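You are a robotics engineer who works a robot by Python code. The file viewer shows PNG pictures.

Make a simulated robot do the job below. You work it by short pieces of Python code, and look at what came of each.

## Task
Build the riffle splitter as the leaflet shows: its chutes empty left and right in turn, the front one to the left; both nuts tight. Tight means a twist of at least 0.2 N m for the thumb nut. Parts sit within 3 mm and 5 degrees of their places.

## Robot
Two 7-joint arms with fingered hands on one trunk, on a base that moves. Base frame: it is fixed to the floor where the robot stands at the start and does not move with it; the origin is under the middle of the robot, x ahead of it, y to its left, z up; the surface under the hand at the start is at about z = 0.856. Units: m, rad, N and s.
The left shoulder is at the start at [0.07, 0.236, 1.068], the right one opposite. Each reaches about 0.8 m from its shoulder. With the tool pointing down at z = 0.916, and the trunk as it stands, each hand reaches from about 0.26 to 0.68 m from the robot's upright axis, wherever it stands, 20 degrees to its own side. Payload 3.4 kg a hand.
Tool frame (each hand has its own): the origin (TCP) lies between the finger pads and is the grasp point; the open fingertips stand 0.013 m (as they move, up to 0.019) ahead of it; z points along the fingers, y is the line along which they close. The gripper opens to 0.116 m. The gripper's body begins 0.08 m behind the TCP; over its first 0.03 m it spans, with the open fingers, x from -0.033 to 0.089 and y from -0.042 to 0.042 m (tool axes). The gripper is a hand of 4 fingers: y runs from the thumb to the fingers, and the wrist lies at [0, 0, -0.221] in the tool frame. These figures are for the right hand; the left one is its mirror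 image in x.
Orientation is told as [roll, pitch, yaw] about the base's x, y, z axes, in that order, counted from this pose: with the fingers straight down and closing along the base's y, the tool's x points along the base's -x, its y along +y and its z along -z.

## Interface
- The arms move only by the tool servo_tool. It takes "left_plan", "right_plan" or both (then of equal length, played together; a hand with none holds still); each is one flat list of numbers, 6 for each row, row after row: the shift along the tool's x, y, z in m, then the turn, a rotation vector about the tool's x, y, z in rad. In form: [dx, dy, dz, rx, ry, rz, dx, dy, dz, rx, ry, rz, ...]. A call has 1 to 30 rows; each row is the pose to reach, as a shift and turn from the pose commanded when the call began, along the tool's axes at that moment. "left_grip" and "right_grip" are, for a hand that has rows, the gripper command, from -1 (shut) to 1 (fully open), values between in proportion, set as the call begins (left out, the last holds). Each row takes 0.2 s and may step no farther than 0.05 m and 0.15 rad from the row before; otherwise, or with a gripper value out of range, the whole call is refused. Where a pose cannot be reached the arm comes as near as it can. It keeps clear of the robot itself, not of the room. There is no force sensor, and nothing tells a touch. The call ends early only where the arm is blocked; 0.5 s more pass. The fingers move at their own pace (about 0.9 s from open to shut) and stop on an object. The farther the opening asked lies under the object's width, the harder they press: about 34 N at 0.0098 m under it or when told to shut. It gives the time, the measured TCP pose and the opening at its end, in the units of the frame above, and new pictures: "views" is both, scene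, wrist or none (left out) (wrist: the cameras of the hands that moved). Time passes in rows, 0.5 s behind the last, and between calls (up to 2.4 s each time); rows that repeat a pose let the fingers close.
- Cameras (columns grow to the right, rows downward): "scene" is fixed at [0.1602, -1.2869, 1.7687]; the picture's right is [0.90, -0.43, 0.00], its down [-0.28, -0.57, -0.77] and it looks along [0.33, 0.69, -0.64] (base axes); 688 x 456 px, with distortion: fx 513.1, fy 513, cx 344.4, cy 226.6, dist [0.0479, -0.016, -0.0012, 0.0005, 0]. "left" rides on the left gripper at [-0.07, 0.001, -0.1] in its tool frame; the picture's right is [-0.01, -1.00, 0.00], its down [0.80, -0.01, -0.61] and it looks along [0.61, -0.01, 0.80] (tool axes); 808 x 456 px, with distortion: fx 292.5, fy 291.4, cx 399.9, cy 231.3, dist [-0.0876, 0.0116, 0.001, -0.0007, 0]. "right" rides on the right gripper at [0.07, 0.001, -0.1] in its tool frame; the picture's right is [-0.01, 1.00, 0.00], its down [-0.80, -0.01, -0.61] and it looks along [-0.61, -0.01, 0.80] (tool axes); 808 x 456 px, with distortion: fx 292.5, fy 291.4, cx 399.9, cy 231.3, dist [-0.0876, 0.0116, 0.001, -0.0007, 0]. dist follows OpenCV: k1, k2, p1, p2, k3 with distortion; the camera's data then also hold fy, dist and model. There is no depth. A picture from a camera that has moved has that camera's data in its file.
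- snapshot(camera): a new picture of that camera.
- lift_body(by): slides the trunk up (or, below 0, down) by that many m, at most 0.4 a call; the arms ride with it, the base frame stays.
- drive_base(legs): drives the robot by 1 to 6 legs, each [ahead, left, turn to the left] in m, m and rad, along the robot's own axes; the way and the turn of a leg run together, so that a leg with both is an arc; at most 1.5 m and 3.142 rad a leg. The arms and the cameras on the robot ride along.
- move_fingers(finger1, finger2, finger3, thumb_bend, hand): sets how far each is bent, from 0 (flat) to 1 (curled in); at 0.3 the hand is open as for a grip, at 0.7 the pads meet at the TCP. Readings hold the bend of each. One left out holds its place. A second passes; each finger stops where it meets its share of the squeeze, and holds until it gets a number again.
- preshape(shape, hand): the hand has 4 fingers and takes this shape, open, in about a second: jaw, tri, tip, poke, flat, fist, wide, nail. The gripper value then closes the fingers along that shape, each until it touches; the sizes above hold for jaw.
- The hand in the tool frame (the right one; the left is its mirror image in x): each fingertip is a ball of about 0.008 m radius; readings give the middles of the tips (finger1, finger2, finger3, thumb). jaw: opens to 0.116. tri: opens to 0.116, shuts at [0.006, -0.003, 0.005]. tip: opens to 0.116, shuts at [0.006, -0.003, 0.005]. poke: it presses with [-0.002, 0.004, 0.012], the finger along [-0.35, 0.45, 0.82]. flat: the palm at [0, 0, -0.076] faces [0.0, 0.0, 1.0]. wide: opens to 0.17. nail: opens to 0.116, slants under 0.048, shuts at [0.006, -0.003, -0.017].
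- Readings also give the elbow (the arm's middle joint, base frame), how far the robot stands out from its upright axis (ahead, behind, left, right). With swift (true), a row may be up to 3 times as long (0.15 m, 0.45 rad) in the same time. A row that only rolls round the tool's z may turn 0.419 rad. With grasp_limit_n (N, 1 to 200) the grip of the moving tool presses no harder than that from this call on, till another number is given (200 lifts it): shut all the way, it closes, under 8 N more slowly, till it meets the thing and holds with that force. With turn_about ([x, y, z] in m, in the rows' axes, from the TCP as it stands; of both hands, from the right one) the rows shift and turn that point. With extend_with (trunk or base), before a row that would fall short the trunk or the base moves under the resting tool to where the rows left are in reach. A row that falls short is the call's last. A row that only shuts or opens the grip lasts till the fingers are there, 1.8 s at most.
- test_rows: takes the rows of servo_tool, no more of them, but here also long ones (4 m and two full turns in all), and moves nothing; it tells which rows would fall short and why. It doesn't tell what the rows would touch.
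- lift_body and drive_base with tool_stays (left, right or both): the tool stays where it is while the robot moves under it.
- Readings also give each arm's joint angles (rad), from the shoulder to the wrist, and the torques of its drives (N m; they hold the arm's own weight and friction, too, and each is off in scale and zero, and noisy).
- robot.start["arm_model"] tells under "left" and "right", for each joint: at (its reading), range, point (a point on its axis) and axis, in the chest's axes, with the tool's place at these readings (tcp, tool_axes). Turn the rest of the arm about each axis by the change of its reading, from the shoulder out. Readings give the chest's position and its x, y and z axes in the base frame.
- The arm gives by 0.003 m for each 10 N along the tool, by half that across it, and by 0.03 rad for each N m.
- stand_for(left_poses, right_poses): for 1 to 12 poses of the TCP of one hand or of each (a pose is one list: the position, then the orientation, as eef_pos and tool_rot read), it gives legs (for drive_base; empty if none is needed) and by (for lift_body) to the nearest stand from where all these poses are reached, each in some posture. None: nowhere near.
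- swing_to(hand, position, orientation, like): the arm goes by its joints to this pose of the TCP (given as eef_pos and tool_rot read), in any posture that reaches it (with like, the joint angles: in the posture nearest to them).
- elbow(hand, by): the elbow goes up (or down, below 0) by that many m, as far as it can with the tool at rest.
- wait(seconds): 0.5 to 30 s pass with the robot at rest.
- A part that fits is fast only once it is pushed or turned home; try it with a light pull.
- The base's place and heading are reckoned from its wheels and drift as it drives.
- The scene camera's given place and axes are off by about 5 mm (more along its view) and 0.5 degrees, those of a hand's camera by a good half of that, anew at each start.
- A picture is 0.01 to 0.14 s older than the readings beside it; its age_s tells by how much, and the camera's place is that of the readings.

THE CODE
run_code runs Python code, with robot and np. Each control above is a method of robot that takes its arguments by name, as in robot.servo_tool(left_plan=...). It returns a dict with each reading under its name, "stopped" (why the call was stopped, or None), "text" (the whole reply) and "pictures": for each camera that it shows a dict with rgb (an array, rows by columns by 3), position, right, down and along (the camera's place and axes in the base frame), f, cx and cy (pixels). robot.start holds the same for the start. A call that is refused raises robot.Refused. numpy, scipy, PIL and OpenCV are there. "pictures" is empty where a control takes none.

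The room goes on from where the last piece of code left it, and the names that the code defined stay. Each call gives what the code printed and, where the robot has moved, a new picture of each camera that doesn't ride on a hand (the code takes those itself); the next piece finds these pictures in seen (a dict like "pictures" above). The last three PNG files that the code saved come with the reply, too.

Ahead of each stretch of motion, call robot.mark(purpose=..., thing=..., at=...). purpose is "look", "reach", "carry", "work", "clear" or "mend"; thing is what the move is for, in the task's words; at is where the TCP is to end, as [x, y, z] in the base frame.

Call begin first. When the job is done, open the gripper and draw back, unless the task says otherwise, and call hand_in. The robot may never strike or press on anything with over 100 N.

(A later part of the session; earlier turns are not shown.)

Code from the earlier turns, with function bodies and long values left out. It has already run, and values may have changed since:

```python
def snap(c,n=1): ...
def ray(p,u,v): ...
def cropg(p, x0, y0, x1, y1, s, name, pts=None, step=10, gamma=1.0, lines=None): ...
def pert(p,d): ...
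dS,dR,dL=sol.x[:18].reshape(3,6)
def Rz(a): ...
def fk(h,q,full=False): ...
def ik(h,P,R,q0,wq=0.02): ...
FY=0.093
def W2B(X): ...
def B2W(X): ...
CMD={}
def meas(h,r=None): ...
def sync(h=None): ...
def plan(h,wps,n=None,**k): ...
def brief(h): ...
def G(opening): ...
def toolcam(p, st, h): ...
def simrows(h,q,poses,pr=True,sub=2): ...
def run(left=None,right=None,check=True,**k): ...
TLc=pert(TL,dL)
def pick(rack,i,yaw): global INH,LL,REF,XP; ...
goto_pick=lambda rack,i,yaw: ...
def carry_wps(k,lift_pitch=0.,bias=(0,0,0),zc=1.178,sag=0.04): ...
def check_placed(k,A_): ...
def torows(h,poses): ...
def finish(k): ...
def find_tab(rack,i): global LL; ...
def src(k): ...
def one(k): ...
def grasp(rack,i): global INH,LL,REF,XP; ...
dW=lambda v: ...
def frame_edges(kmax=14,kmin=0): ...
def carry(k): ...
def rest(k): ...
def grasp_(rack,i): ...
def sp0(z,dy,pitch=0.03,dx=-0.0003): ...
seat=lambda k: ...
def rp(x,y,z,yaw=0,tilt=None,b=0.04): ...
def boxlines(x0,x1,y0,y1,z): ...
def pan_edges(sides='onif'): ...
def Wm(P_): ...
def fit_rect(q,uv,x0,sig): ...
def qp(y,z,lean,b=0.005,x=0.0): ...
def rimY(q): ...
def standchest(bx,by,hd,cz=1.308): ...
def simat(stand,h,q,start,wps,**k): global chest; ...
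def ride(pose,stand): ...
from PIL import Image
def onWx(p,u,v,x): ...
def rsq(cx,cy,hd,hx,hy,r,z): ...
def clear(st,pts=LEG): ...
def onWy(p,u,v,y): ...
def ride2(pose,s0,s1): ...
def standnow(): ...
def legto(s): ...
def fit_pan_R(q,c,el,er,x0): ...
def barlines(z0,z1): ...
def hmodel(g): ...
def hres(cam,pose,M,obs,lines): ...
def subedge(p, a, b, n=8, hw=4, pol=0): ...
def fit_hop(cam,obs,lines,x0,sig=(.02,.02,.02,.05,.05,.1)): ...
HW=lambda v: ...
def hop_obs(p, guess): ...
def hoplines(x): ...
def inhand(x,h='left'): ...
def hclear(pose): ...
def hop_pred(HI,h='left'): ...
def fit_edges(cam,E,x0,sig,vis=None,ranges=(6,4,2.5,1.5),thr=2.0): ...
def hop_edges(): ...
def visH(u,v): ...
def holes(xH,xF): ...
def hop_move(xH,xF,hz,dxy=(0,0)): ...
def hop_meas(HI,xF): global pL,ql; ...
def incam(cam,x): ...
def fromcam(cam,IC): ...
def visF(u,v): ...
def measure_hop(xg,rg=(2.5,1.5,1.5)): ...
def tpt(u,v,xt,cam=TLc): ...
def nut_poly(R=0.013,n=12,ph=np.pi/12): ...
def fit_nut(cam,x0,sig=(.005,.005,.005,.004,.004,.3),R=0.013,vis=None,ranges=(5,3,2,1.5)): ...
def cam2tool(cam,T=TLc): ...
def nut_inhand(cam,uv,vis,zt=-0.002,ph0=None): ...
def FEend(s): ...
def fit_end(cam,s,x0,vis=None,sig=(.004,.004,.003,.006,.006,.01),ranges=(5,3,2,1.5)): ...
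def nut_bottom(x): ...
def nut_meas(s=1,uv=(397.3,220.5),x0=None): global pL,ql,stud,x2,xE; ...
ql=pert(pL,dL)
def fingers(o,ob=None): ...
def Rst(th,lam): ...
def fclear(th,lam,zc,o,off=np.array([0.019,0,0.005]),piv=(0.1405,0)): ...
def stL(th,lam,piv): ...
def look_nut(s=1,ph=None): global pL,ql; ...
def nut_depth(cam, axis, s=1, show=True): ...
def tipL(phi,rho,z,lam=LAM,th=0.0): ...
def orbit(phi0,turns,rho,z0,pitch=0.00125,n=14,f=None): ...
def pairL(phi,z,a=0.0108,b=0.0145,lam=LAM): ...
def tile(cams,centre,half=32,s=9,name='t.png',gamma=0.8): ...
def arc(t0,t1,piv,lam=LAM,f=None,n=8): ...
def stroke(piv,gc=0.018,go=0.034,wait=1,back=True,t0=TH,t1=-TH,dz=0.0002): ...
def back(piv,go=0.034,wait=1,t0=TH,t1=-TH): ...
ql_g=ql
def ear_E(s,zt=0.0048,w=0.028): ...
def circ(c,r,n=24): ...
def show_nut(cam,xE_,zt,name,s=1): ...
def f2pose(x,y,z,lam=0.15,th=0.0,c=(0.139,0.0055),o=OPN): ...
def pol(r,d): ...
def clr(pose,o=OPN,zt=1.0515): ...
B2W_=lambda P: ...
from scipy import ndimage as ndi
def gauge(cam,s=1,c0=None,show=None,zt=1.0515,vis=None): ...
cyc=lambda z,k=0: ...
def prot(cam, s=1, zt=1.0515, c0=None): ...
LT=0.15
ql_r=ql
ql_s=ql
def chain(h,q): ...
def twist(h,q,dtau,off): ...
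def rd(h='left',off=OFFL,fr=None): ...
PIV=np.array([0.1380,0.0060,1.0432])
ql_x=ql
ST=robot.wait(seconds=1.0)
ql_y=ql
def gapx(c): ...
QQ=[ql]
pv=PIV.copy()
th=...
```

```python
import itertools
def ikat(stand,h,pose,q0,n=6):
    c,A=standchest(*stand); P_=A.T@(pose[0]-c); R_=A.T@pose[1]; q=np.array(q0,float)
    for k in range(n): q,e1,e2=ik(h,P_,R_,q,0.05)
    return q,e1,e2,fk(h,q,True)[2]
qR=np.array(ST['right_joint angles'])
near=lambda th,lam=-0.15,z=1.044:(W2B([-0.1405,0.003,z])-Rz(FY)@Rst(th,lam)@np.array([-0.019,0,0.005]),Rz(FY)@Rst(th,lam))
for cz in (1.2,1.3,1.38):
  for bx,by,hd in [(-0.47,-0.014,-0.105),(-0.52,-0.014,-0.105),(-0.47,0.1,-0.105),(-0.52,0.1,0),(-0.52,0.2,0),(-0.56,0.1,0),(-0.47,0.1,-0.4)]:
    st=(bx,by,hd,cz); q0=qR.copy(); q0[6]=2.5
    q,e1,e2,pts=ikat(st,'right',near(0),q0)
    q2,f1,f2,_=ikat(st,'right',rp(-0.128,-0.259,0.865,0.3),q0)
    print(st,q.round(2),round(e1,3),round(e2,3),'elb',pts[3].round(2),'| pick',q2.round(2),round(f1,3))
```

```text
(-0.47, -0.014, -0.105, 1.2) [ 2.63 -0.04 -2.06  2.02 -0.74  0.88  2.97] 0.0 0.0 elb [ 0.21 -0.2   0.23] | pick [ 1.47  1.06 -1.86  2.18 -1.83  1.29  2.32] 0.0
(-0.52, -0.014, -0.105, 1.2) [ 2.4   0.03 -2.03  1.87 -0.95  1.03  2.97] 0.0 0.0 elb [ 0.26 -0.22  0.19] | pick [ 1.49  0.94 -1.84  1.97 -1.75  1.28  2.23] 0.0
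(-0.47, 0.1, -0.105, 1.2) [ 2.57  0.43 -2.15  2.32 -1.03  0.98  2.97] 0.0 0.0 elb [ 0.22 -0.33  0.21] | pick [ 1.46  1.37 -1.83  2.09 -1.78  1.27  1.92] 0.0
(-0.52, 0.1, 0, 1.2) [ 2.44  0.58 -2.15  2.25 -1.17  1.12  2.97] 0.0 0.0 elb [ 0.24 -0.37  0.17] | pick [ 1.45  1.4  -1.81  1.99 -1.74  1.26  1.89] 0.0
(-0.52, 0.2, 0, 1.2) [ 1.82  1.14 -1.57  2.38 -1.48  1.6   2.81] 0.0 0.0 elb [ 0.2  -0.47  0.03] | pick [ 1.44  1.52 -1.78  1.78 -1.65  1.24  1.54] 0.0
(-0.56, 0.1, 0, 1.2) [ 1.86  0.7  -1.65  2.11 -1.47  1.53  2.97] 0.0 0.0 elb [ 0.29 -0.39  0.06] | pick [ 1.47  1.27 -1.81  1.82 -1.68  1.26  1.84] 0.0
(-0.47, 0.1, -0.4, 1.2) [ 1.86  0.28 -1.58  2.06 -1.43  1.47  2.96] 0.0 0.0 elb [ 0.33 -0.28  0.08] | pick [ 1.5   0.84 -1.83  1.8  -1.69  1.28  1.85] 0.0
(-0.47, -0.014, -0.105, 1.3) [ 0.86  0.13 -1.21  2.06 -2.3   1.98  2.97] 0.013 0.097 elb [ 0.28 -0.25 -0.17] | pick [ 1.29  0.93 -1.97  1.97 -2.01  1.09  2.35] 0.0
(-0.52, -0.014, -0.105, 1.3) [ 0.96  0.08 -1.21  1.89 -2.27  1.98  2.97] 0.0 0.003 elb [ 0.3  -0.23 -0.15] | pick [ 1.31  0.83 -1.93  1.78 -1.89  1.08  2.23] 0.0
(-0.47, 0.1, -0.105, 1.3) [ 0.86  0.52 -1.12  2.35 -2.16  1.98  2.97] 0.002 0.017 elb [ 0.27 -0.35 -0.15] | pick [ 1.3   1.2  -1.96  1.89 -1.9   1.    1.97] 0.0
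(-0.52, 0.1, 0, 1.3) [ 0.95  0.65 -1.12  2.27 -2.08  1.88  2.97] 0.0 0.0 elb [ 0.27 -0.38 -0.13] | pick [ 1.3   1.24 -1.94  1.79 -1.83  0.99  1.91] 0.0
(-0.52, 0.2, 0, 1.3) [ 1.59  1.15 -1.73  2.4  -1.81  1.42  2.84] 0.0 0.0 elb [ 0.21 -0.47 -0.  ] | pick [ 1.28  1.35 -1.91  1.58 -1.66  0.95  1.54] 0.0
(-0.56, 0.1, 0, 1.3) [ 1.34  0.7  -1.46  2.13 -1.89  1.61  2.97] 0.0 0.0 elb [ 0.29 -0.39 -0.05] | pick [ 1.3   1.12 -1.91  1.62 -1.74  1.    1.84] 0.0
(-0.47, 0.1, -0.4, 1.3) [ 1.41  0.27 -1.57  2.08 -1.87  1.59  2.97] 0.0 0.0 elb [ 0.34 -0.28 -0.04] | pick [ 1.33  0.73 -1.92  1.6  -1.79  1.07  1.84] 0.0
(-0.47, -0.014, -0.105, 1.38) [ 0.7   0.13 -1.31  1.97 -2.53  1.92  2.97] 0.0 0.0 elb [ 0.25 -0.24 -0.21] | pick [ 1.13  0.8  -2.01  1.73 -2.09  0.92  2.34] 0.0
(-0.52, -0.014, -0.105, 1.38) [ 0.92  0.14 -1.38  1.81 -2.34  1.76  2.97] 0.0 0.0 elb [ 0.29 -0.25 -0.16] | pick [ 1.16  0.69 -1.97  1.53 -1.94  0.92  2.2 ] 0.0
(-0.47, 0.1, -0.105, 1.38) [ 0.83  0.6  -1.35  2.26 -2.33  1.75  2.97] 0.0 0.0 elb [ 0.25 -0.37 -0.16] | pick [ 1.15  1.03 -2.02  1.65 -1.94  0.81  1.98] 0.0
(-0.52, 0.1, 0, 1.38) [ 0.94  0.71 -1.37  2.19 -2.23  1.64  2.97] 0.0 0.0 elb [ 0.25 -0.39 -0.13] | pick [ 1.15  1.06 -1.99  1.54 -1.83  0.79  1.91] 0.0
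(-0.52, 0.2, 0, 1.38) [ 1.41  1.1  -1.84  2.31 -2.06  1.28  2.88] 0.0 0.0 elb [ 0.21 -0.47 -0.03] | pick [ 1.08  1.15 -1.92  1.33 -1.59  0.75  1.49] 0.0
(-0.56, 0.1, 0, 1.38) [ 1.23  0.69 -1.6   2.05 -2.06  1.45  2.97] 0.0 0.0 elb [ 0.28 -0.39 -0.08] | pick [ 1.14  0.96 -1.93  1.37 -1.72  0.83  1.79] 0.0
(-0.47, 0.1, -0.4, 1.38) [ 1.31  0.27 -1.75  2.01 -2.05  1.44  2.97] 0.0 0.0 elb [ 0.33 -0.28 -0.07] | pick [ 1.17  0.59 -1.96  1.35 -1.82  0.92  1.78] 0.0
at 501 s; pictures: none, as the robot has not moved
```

```python
for cz in (1.2,1.27):
  for bx,by,hd in [(-0.55,0.2,0),(-0.55,0.25,0),(-0.52,0.22,-0.105),(-0.55,0.22,-0.105),(-0.5,0.24,-0.25),(-0.5,0.28,-0.25),(-0.58,0.2,-0.105),(-0.62,0.15,-0.105)]:
    st=(bx,by,hd,cz); q0=qR.copy(); q0[6]=2.0
    q2,f1,f2,_=ikat(st,'right',rp(-0.128,-0.259,0.865,0.3),q0)
    q,e1,e2,pts=ikat(st,'right',near(0),q2)
    q3,g1,g2,_=ikat(st,'right',rp(0.025,-0.225,0.878,np.pi/2),qR)
    q4,h1,h2,_=ikat(st,'right',rp(0.0,0.003,1.115,np.pi/2),q3)
    print(st,q.round(2),round(e1+e2,3),'wr',pts[5].round(2),'| nut',q2[[3,5,6]].round(2),round(f1,3),'| lid',q3[[3,5,6]].round(2),round(g1,3),q4[[3,5,6]].round(2),round(h1+h2,3),'legs',round(clear(st),2))
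```

```text
(-0.55, 0.2, 0, 1.2) [ 1.81  1.09 -1.59  2.26 -1.5   1.59  2.75] 0.0 wr [ 0.36 -0.2   0.07] | nut [1.66 1.24 1.52] 0.0 | lid [0.85 1.33 0.05] 0.0 [1.25 1.76 0.68] 0.0 legs 0.49
(-0.55, 0.25, 0, 1.2) [ 1.79  1.26 -1.57  2.27 -1.51  1.61  2.58] 0.0 wr [ 0.36 -0.25  0.07] | nut [1.51 1.24 1.35] 0.0 | lid [ 0.59  1.35 -0.16] 0.0 [1.26 1.79 0.59] 0.0 legs 0.54
(-0.52, 0.22, -0.105, 1.2) [ 1.82  1.05 -1.59  2.29 -1.49  1.57  2.71] 0.0 wr [ 0.35 -0.18  0.07] | nut [1.64 1.25 1.48] 0.0 | lid [0.84 1.34 0.02] 0.0 [1.28 1.75 0.67] 0.0 legs 0.49
(-0.55, 0.22, -0.105, 1.2) [ 1.81  0.98 -1.61  2.17 -1.5   1.56  2.65] 0.0 wr [ 0.38 -0.18  0.07] | nut [1.5  1.25 1.45] 0.0 | lid [ 0.36  1.37 -0.19] 0.0 [1.07 1.77 0.57] 0.0 legs 0.5
(-0.5, 0.24, -0.25, 1.2) [ 1.83  0.93 -1.61  2.23 -1.48  1.54  2.62] 0.0 wr [ 0.36 -0.15  0.07] | nut [1.52 1.26 1.41] 0.0 | lid [ 0.56  1.36 -0.13] 0.0 [1.18 1.75 0.59] 0.0 legs 0.49
(-0.5, 0.28, -0.25, 1.2) [ 1.81  1.06 -1.59  2.23 -1.49  1.55  2.49] 0.0 wr [ 0.37 -0.19  0.07] | nut [1.39 1.26 1.27] 0.0 | lid [ 0.2   1.37 -0.37] 0.003 [1.18 1.76 0.5 ] 0.0 legs 0.53
(-0.58, 0.2, -0.105, 1.2) [ 1.81  0.86 -1.62  2.04 -1.51  1.54  2.64] 0.0 wr [ 0.41 -0.16  0.07] | nut [1.41 1.26 1.47] 0.0 | lid [ 0.2   1.34 -0.22] 0.009 [0.78 1.77 0.46] 0.0 legs 0.5
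(-0.62, 0.15, -0.105, 1.2) [ 1.8   0.62 -1.64  1.82 -1.51  1.52  2.66] 0.0 wr [ 0.44 -0.1   0.07] | nut [1.32 1.28 1.56] 0.0 | lid [ 0.2   1.28 -0.12] 0.021 [0.2  1.74 0.26] 0.061 legs 0.48
(-0.55, 0.2, 0, 1.27) [ 1.64  1.1  -1.67  2.29 -1.7   1.47  2.77] 0.0 wr [ 0.36 -0.2  -0.  ] | nut [1.53 1.05 1.51] 0.0 | lid [ 0.62  1.22 -0.05] 0.0 [1.34 1.64 0.72] 0.0 legs 0.49
(-0.55, 0.25, 0, 1.27) [ 1.61  1.28 -1.64  2.3  -1.71  1.47  2.6 ] 0.0 wr [ 0.36 -0.25 -0.  ] | nut [1.37 1.04 1.33] 0.0 | lid [ 0.2   1.24 -0.34] 0.003 [1.35 1.68 0.62] 0.0 legs 0.54
(-0.52, 0.22, -0.105, 1.27) [ 1.64  1.06 -1.67  2.32 -1.7   1.46  2.73] 0.0 wr [ 0.35 -0.18 -0.  ] | nut [1.51 1.06 1.47] 0.0 | lid [ 0.61  1.22 -0.08] 0.0 [1.38 1.64 0.7 ] 0.0 legs 0.49
(-0.55, 0.22, -0.105, 1.27) [ 1.64  0.99 -1.66  2.2  -1.69  1.45  2.68] 0.0 wr [ 0.38 -0.18 -0.  ] | nut [1.37 1.08 1.42] 0.0 | lid [ 0.2   1.23 -0.26] 0.007 [1.18 1.65 0.61] 0.0 legs 0.5
(-0.5, 0.24, -0.25, 1.27) [ 1.64  0.94 -1.66  2.26 -1.69  1.45  2.65] 0.0 wr [ 0.36 -0.15 -0.  ] | nut [1.39 1.1  1.38] 0.0 | lid [ 0.2   1.25 -0.3 ] 0.003 [1.28 1.64 0.62] 0.0 legs 0.49
(-0.5, 0.28, -0.25, 1.27) [ 1.61  1.07 -1.64  2.25 -1.69  1.45  2.51] 0.0 wr [ 0.37 -0.19 -0.  ] | nut [1.25 1.1  1.23] 0.0 | lid [ 0.2   1.21 -0.36] 0.011 [1.28 1.65 0.54] 0.0 legs 0.53
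(-0.58, 0.2, -0.105, 1.27) [ 1.64  0.87 -1.66  2.06 -1.68  1.45  2.67] 0.0 wr [ 0.41 -0.16 -0.  ] | nut [1.28 1.1  1.44] 0.0 | lid [ 0.2   1.18 -0.21] 0.017 [0.92 1.65 0.52] 0.0 legs 0.5
(-0.62, 0.15, -0.105, 1.27) [ 1.65  0.63 -1.67  1.84 -1.66  1.43  2.69] 0.0 wr [ 0.44 -0.1  -0.  ] | nut [1.17 1.13 1.51] 0.0 | lid [ 0.2   1.13 -0.11] 0.029 [0.2  1.66 0.26] 0.025 legs 0.48
at 501 s; pictures: none, as the robot has not moved
```

```python
tgt=rp(0.165,0.03,1.14,0.0)
robot.mark(purpose='clear',thing='thumb nut',at=[float(v) for v in tgt[0]])
up=(CMD['left'][0]+dW([0.004,0,0.03]),CMD['left'][1],0.015)
run(left=[CMD['left']]+plan('left',[up,tgt]),left_grip=G(0.05))
pL=snap('left',6); ql=pert(pL,dL); Image.fromarray(pL['rgb']).resize((1616,912),Image.BICUBIC).save('lf.png')
print(standnow(),legto((-0.52,0.235,-0.105)))
```

```text
t=503.8 left W [0.1681 0.0281 1.1399] [-0.001 -0.004  0.003] err [ 3.1 -1.9 -0.1] open 0.0498 q [2.018, 0.414, -1.696, 1.337, -1.192, 1.717, -0.536] stopped None
(np.float64(-0.35274940490491624), np.float64(-0.014082340104005296), -0.105) [-0.19243508780889476, 0.23018147338856357, 0.0]
at 504 s; pictures: scene, lf.png
```

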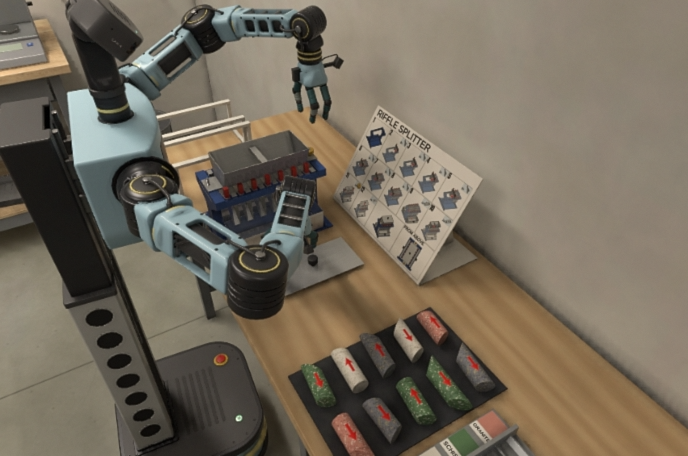

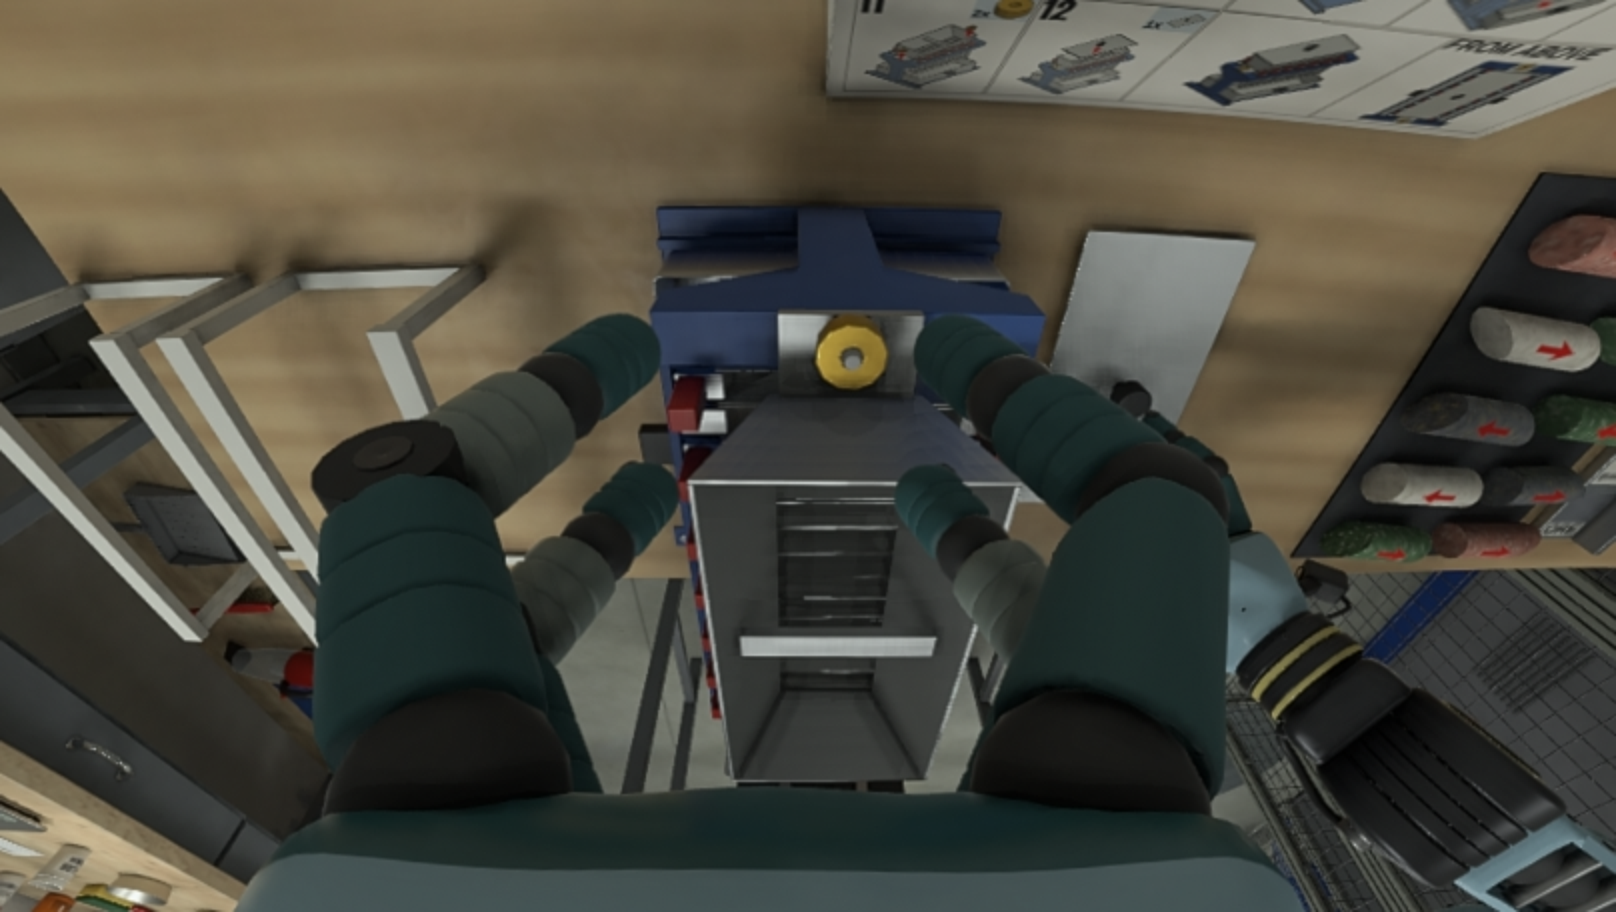

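```python
robot.mark(purpose='reach',thing='thumb nut',at=[float(v) for v in W2B([-0.128,-0.259,0.865])])
ST=robot.drive_base(legs=[legto((-0.52,0.235,-0.105))],tool_stays='right'); sync()
print(ST['stopped'],standnow(),ST['chest position']); brief('left'); brief('right')
pR=snap('right',8); qr=pert(pR,dR); Image.fromarray(pR['rgb']).resize((1616,912),Image.BICUBIC).save('r.png')
pL=snap('left',8); ql=pert(pL,dL); Image.fromarray(pL['rgb']).resize((1616,912),Image.BICUBIC).save('lf.png')
```

```text
None (np.float64(-0.5135952948574478), np.float64(0.22980872099782784), -0.104) [-0.088, 0.0048, 1.1974]
t=510.5 left W [0.0085 0.271  1.1404] [ 0.    -0.003  0.005] err [0. 0. 0.] open 0.0498 q [2.019, 0.412, -1.695, 1.335, -1.189, 1.719, -0.534] stopped None
t=510.5 right W [-0.0173 -0.2076  0.9285] [-0.002 -0.351  1.571] err [0. 0. 0.] open 0.1005 q [1.487, 1.011, -1.634, 1.093, -1.196, 1.443, -0.072] stopped None
at 510 s; pictures: scene, r.png, lf.png
```

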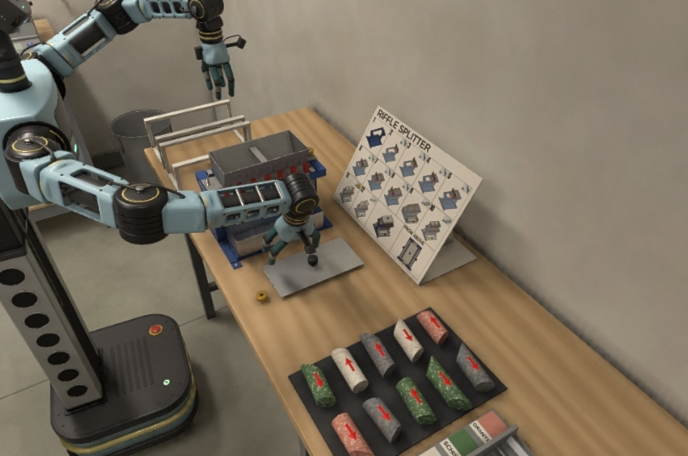

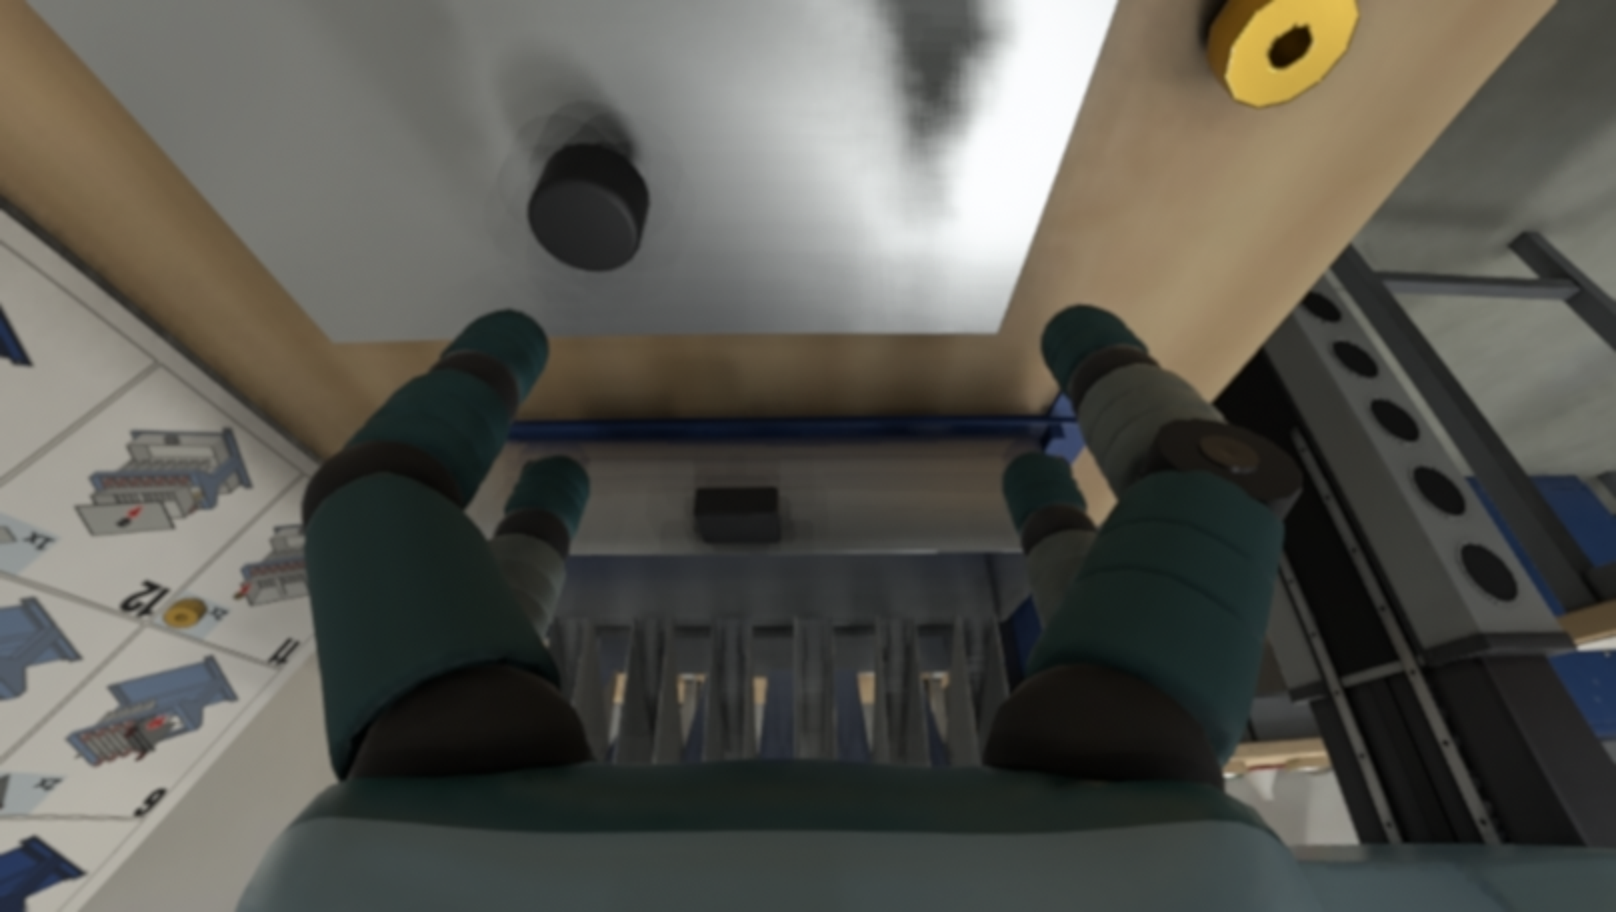

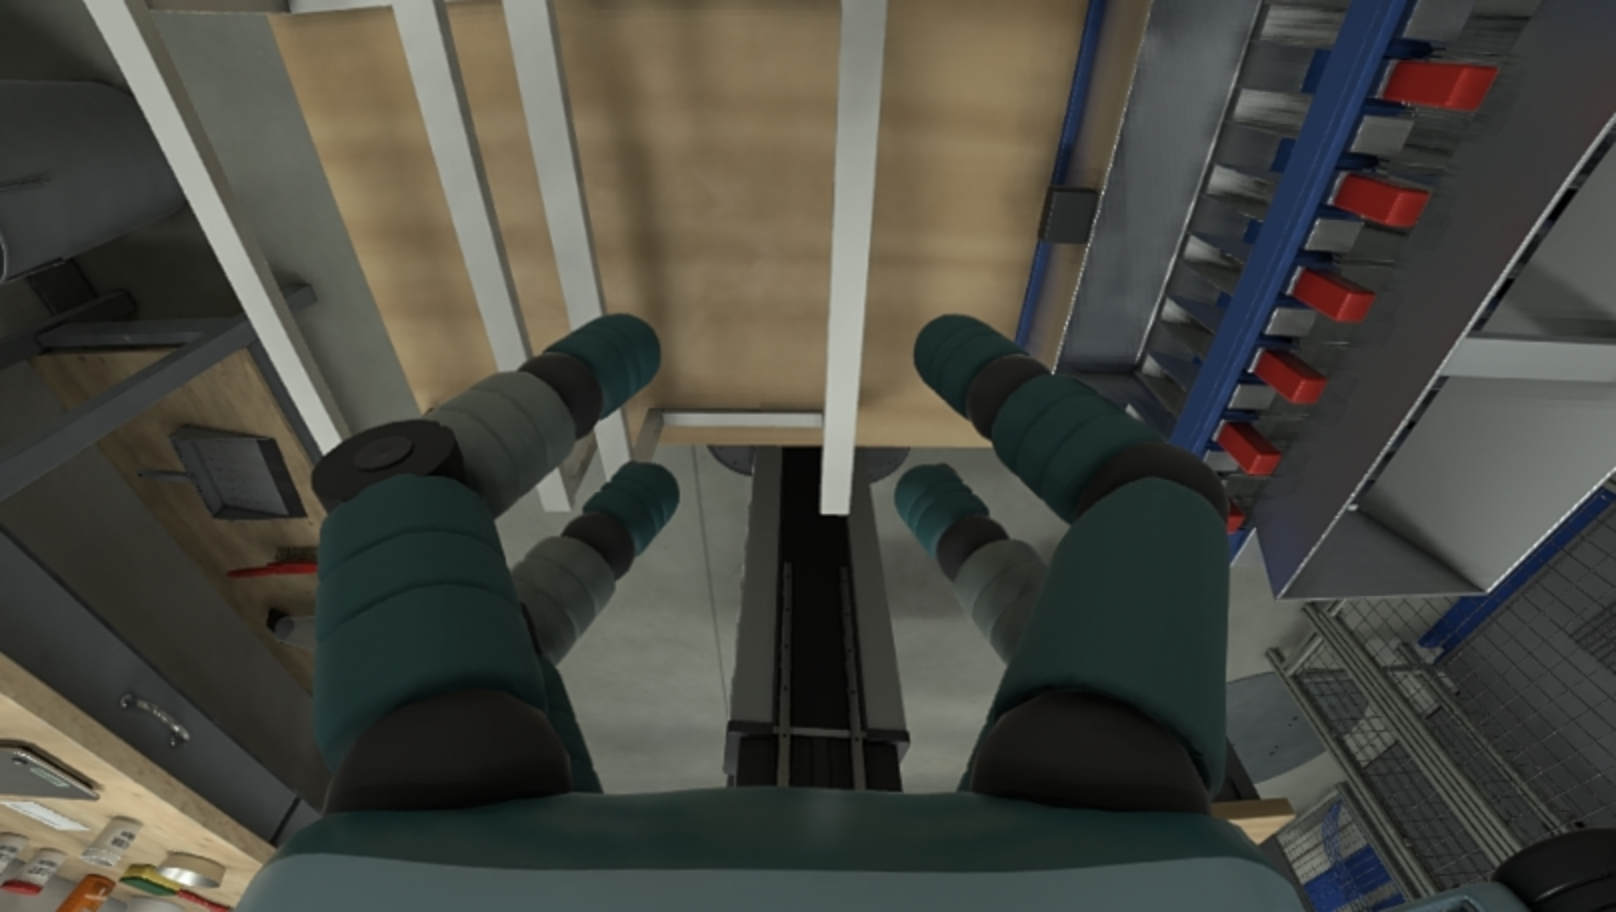

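```python
TRc=toolcam(pert(robot.start['pictures']['right'],dR),robot.start,'right'); print(TRc['position'],TLc['position'],dR)
print([x.round(4) for x in cam2tool(qr,TRc)][0],meas('right')[0])
d=ray(qr,644.5,22.7); P=qr['position']+d*(0.868-qr['position'][2])/d[2]; N1=B2W(P); print(N1)
qr_park=qr
tgt=rp(N1[0],N1[1],0.912,0.0)
ps=plan('right',[tgt]); print(len(ps)); simrows('right',ST['right_joint angles'],ps)
run(right=ps,right_grip=G(0.046))
pR=snap('right',8); qr=pert(pR,dR); Image.fromarray(pR['rgb']).resize((1616,912),Image.BICUBIC).save('r.png')
```

```text
[ 0.0707  0.0029 -0.1028] [-0.071  -0.0017 -0.1021] [ 0.0002  0.004  -0.0047  0.0032 -0.0018  0.    ]
[ 0.4412 -0.3809  0.931 ] [ 0.4404 -0.3824  0.9285]
[-0.1239 -0.2611  0.868 ]
13
[ 1.56  1.41 -1.75  1.7  -1.6   1.38  1.75] maxerr 0.0 0.0 elbow [ 0.14 -0.5  -0.01]
t=514.3 right W [-0.1249 -0.26    0.9128] [-0.002 -0.002  0.003] err [-1.   1.1  0.8] open 0.0459 q [1.511, 1.424, -1.688, 1.716, -1.611, 1.396, 1.758] stopped None
at 514 s; pictures: scene, r.png
```

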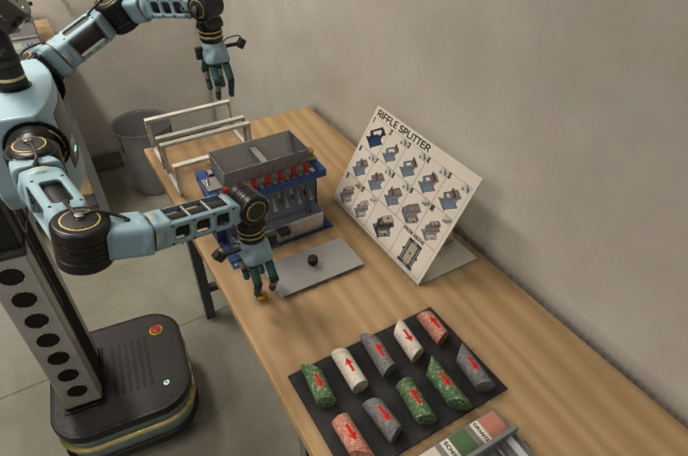

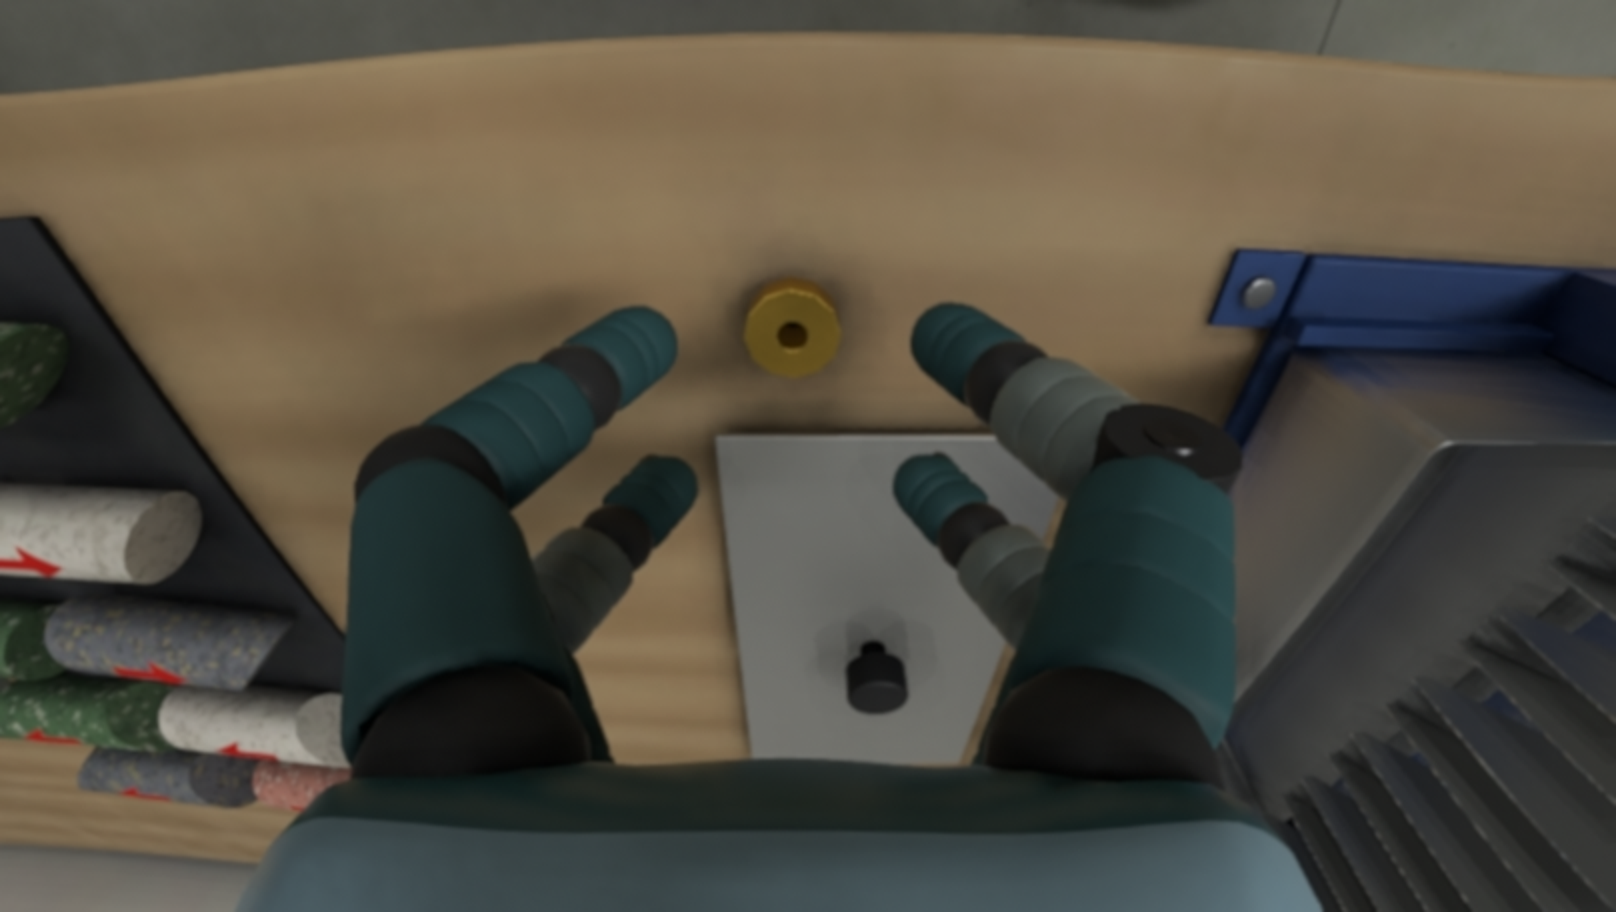

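```python
Pt,Rt=cam2tool(qr,TRc); print('tcp',B2W(Pt).round(4))
d1=ray(qr,395.9,166.9); d0=ray(qr_park,644.5,22.7)
A=np.c_[d1,-d0]; t=np.linalg.lstsq(A,qr_park['position']-qr['position'],rcond=None)[0]
print('tri',B2W(qr['position']+t[0]*d1).round(4),B2W(qr_park['position']+t[1]*d0).round(4))
c=B2W(qr['position']+d1*(0.868-qr['position'][2])/d1[2]); print(c)
for ph in (0,0.17,0.35):
    x,sc,e,pts=fit_nut(qr,np.r_[c,0,0,ph],sig=(.004,.004,.008,.002,.002,.3),ranges=(3,2,1.5)); print(x.round(4),round(sc,2))
tips=np.array([[sx*0.019,sy*(0.023+0.008),0.005] for sx in(1,-1) for sy in(1,-1)])@Rt.T+Pt
L=[]
for tp in tips:
    dd=tp-qr['position']; dd/=np.linalg.norm(dd); a=np.cross(dd,[0,0,1]); a/=np.linalg.norm(a); b=np.cross(dd,a)
    C=[tp+0.008*(a*np.cos(t)+b*np.sin(t)) for t in np.linspace(0,2*np.pi,25)]; L+=[(C[i],C[i+1]) for i in range(0,24,2)]
cropg(qr,290,125,510,285,6,'a.png',pts=pts,lines=L,gamma=0.8)
```

```text
tcp [-0.1227 -0.2609  0.9146]
tri [-0.1237 -0.2608  0.8682] [-0.1238 -0.2612  0.8682]
[-0.1235 -0.2608  0.868 ]
[-0.1268 -0.2608  0.8748 -0.     -0.0001 -0.1601] 0.79
[-0.1265 -0.2608  0.8743 -0.0001 -0.0001  0.2979] 0.8
[-0.1264 -0.2608  0.8741 -0.     -0.0001  0.309 ] 0.8
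at 514 s; pictures: a.png
```

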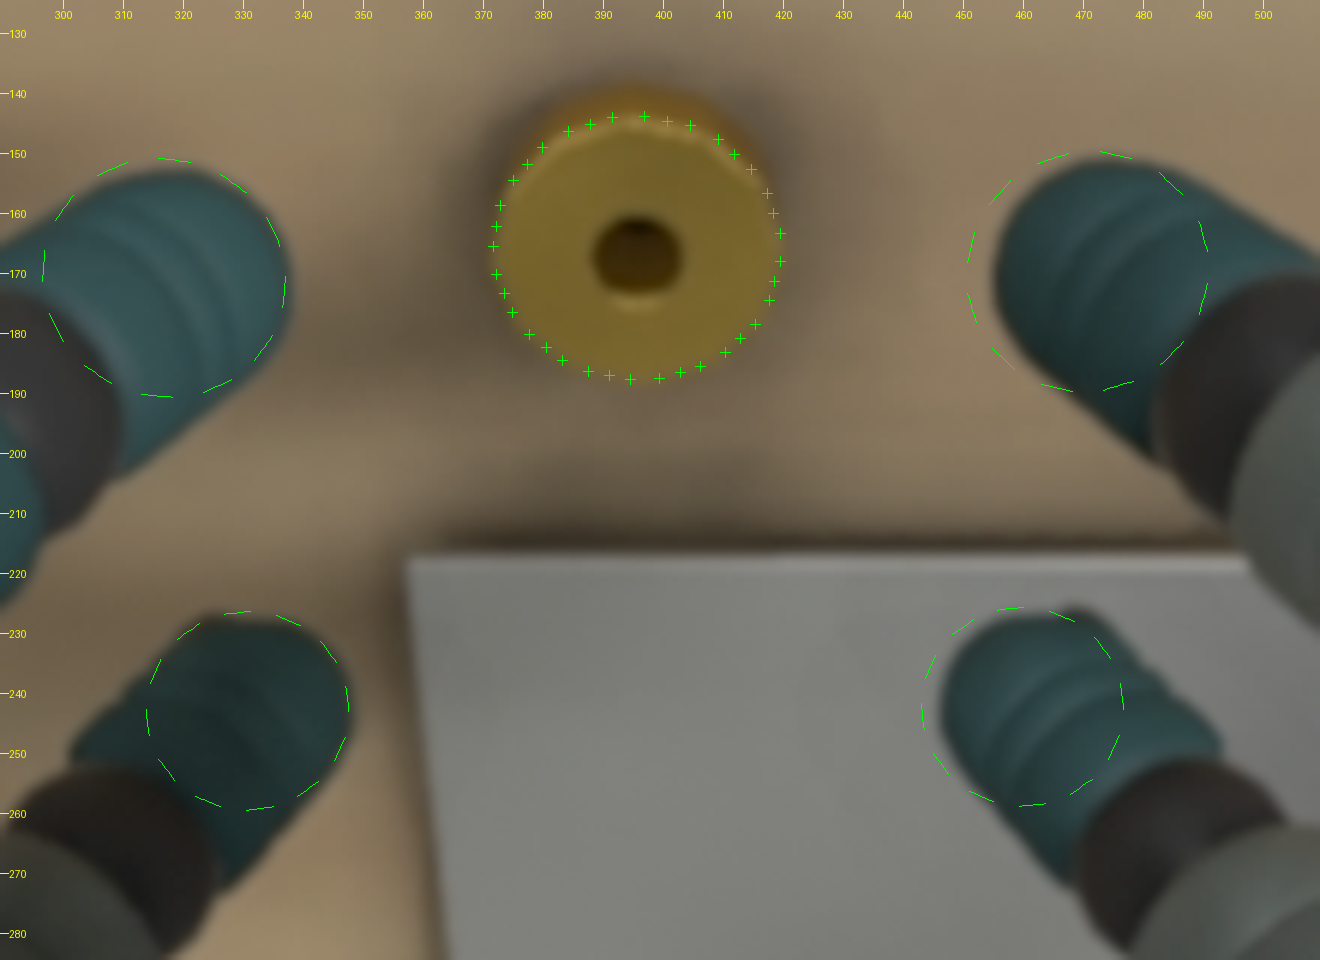

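```python
TRc['position']=TRc['position']-np.array([0,-0.0011,0])
tgt=(CMD['right'][0]+dW([-0.0015,-0.001,-0.045]),CMD['right'][1])
run(right=plan('right',[tgt],v=0.025,v1=0.005,acc=0.008))
pR=snap('right',8); qr=pert(pR,dR)
Pt,Rt=cam2tool(qr,TRc); print('tcp',B2W(Pt).round(4),ST['right_joint torques'])
def tiplines(cam,T,o):
    Pt,Rt=cam2tool(cam,T); L=[]
    for tp in np.array([[sx*0.019,sy*(o/2+0.008),0.005] for sx in(1,-1) for sy in(1,-1)])@Rt.T+Pt:
        dd=tp-cam['position']; dd/=np.linalg.norm(dd); a=np.cross(dd,[0,0,1]); a/=np.linalg.norm(a); b=np.cross(dd,a)
        C=[tp+0.008*(a*np.cos(t)+b*np.sin(t)) for t in np.linspace(0,2*np.pi,25)]; L+=[(C[i],C[i+1]) for i in range(0,24,2)]
    return L
x,sc,e,pts=fit_nut(qr,np.r_[-0.1242,-0.2608,0.869,0,0,0.3],sig=(.004,.004,.008,.002,.002,.3),R=0.0133,ranges=(5,3,2,1.5)); print(x.round(4),round(sc,2),(Rt.T@(W2B(x[:3])-Pt)).round(4))
cropg(qr,290,125,510,285,6,'a.png',pts=pts,lines=tiplines(qr,TRc,0.046),gamma=0.8)
```

```text
t=515.5 right W [-0.1252 -0.2588  0.8674] [-0.002 -0.002  0.003] err [0.2 3.4 0.4] open 0.0459 q [1.422, 1.391, -1.724, 1.674, -1.637, 1.274, 1.759] stopped None
tcp [-0.1246 -0.2626  0.87  ] [7.06, 1.18, 6.37, 0.34, -0.02, 0.0, -0.04]
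[-0.1259 -0.2613  0.8712 -0.0001 -0.0003  0.2865] 0.86 [ 0.0013  0.0013 -0.0013]
at 516 s; pictures: scene, a.png
```

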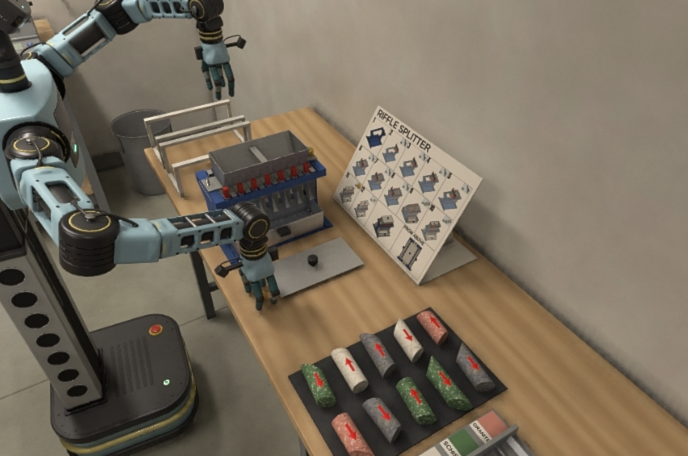

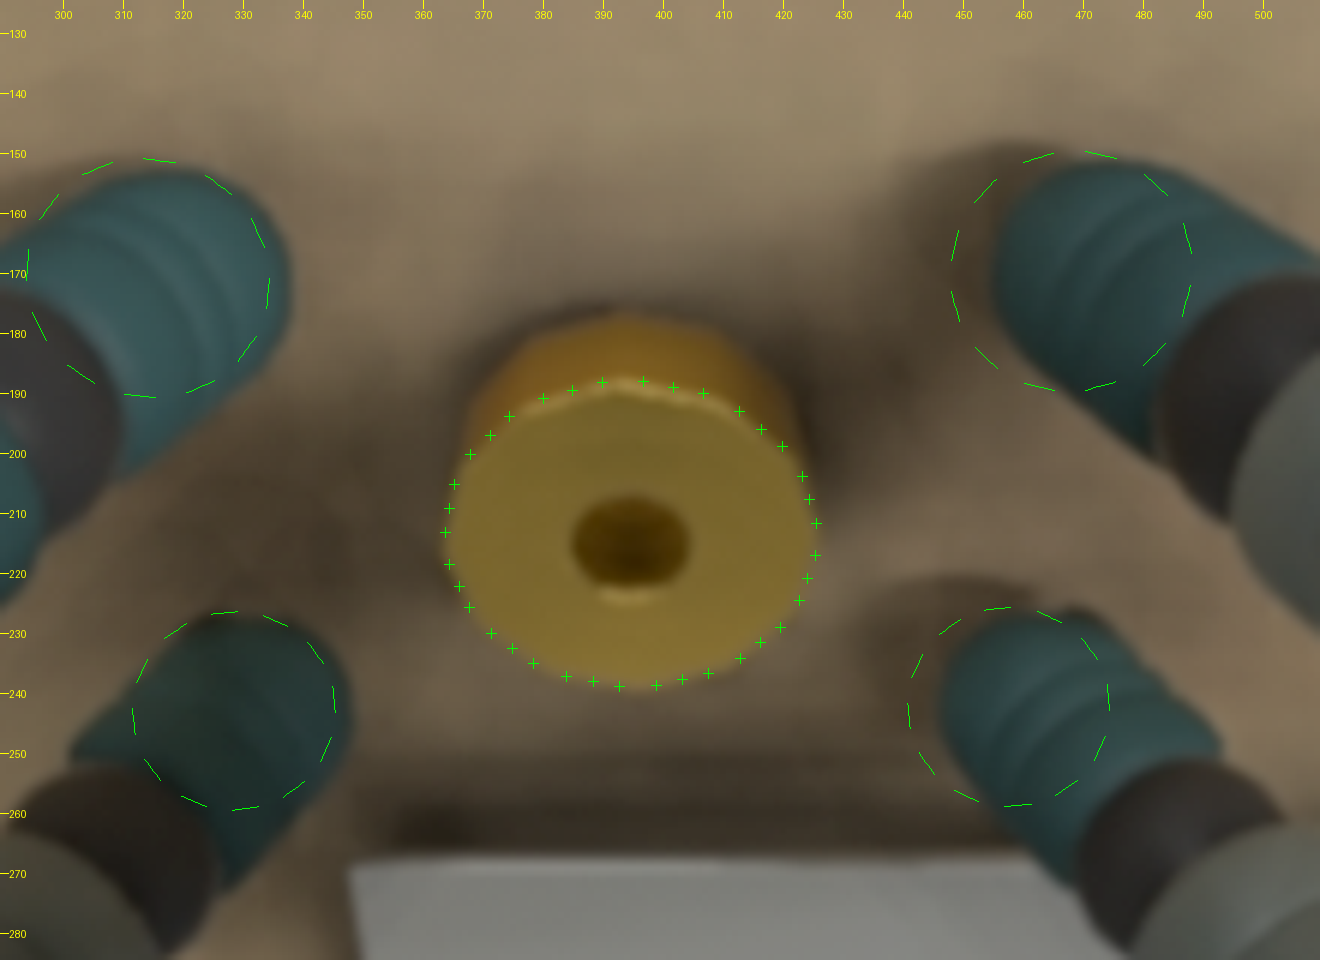

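```python
TRc['position']=TRc['position']+np.array([0,-0.0022,0])
p1=(CMD['right'][0]+dW([-0.0003,0,-0.0012]),CMD['right'][1])
run(right=[p1]*5,right_grip=-1)
print(ST['right_fingertips'],ST['right_joint torques'])
pR=snap('right',8); qr=pert(pR,dR)
cropg(qr,290,125,510,285,6,'a.png',gamma=0.8)
```

```text
t=517.1 right W [-0.127  -0.2604  0.8667] [-0.002 -0.002  0.004] err [-1.3  1.7  0.9] open 0.0021 q [1.421, 1.393, -1.724, 1.676, -1.637, 1.271, 1.758] stopped None
[[0.0195, 0.009, 0.0051], [-0.0191, 0.0117, 0.0051], [-0.0183, -0.0094, 0.0047], [0.018, -0.0104, 0.0049]] [6.83, 1.65, 6.3, 0.46, 0.08, 0.14, 0.0]
at 517 s; pictures: scene, a.png
```

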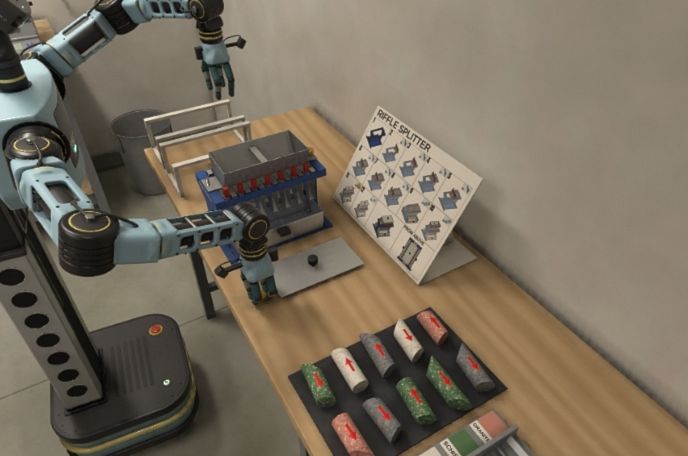

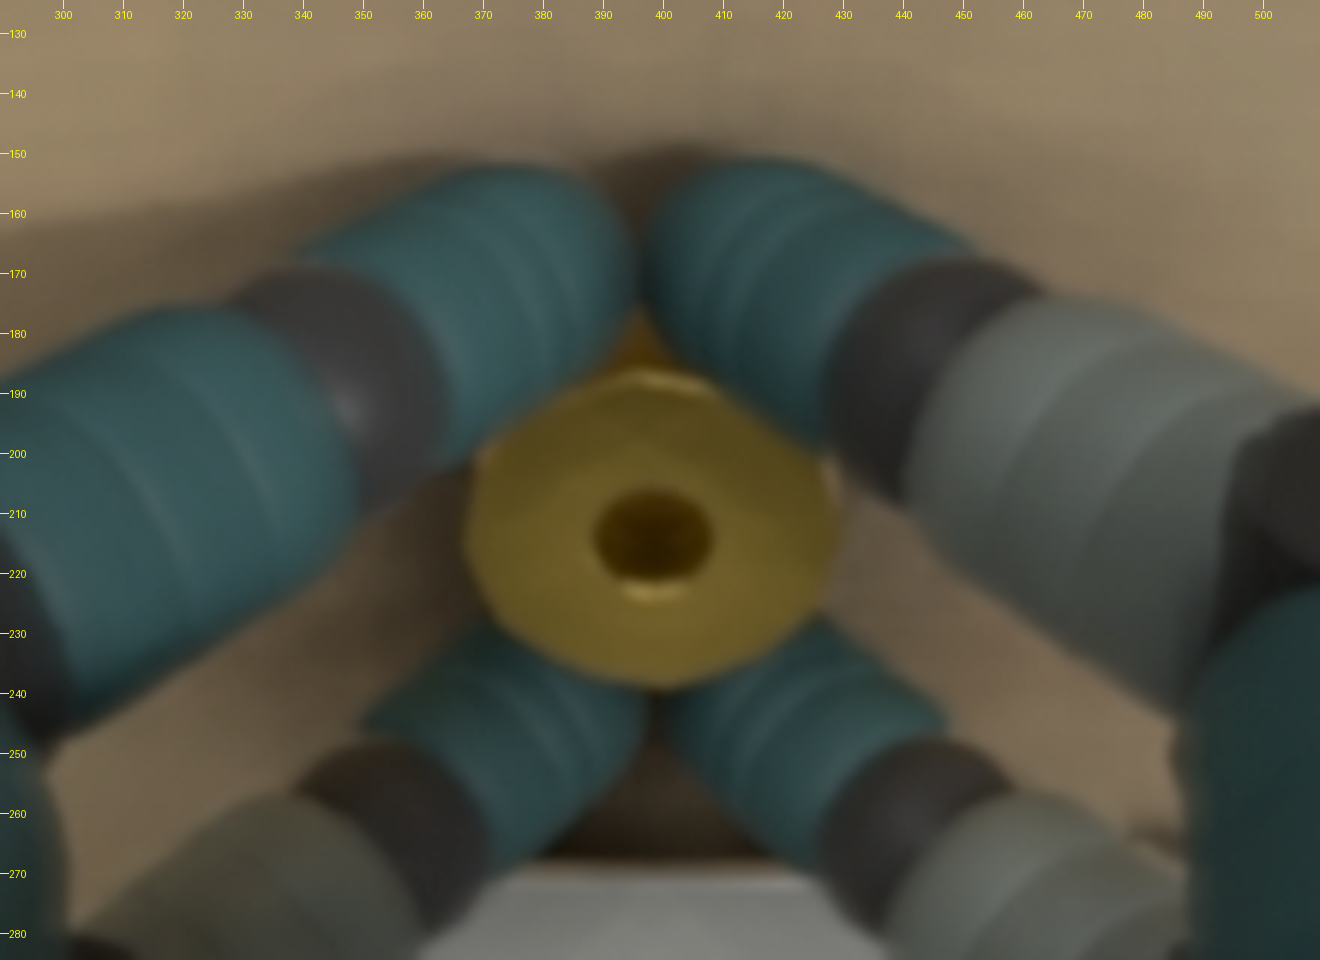

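```python
robot.mark(purpose='carry',thing='thumb nut',at=[float(v) for v in W2B([-0.1405,0.003,1.05])])
p0=CMD['right']
run(right=[p0,p0]+[(p0[0]+[0,0,z],p0[1]) for z in(0.004,0.012,0.020,0.028)],right_grip=-1)
print(ST['right_fingertips'],ST['right_joint torques'])
pR=snap('right',8); qr=pert(pR,dR)
cropg(qr,290,125,510,285,6,'a.png',gamma=0.8)
```

```text
t=519.0 right W [-0.1269 -0.2607  0.8946] [-0.002 -0.002  0.004] err [-1.1  1.4  0.8] open 0.0 q [1.457, 1.421, -1.684, 1.707, -1.625, 1.346, 1.756] stopped None
[[0.0189, 0.0032, 0.0037], [-0.0195, 0.0037, 0.0039], [-0.0191, -0.002, 0.003], [0.0193, -0.0027, 0.0029]] [7.64, 1.18, 6.87, -0.25, 0.1, 0.2, -0.06]
at 519 s; pictures: scene, a.png
```

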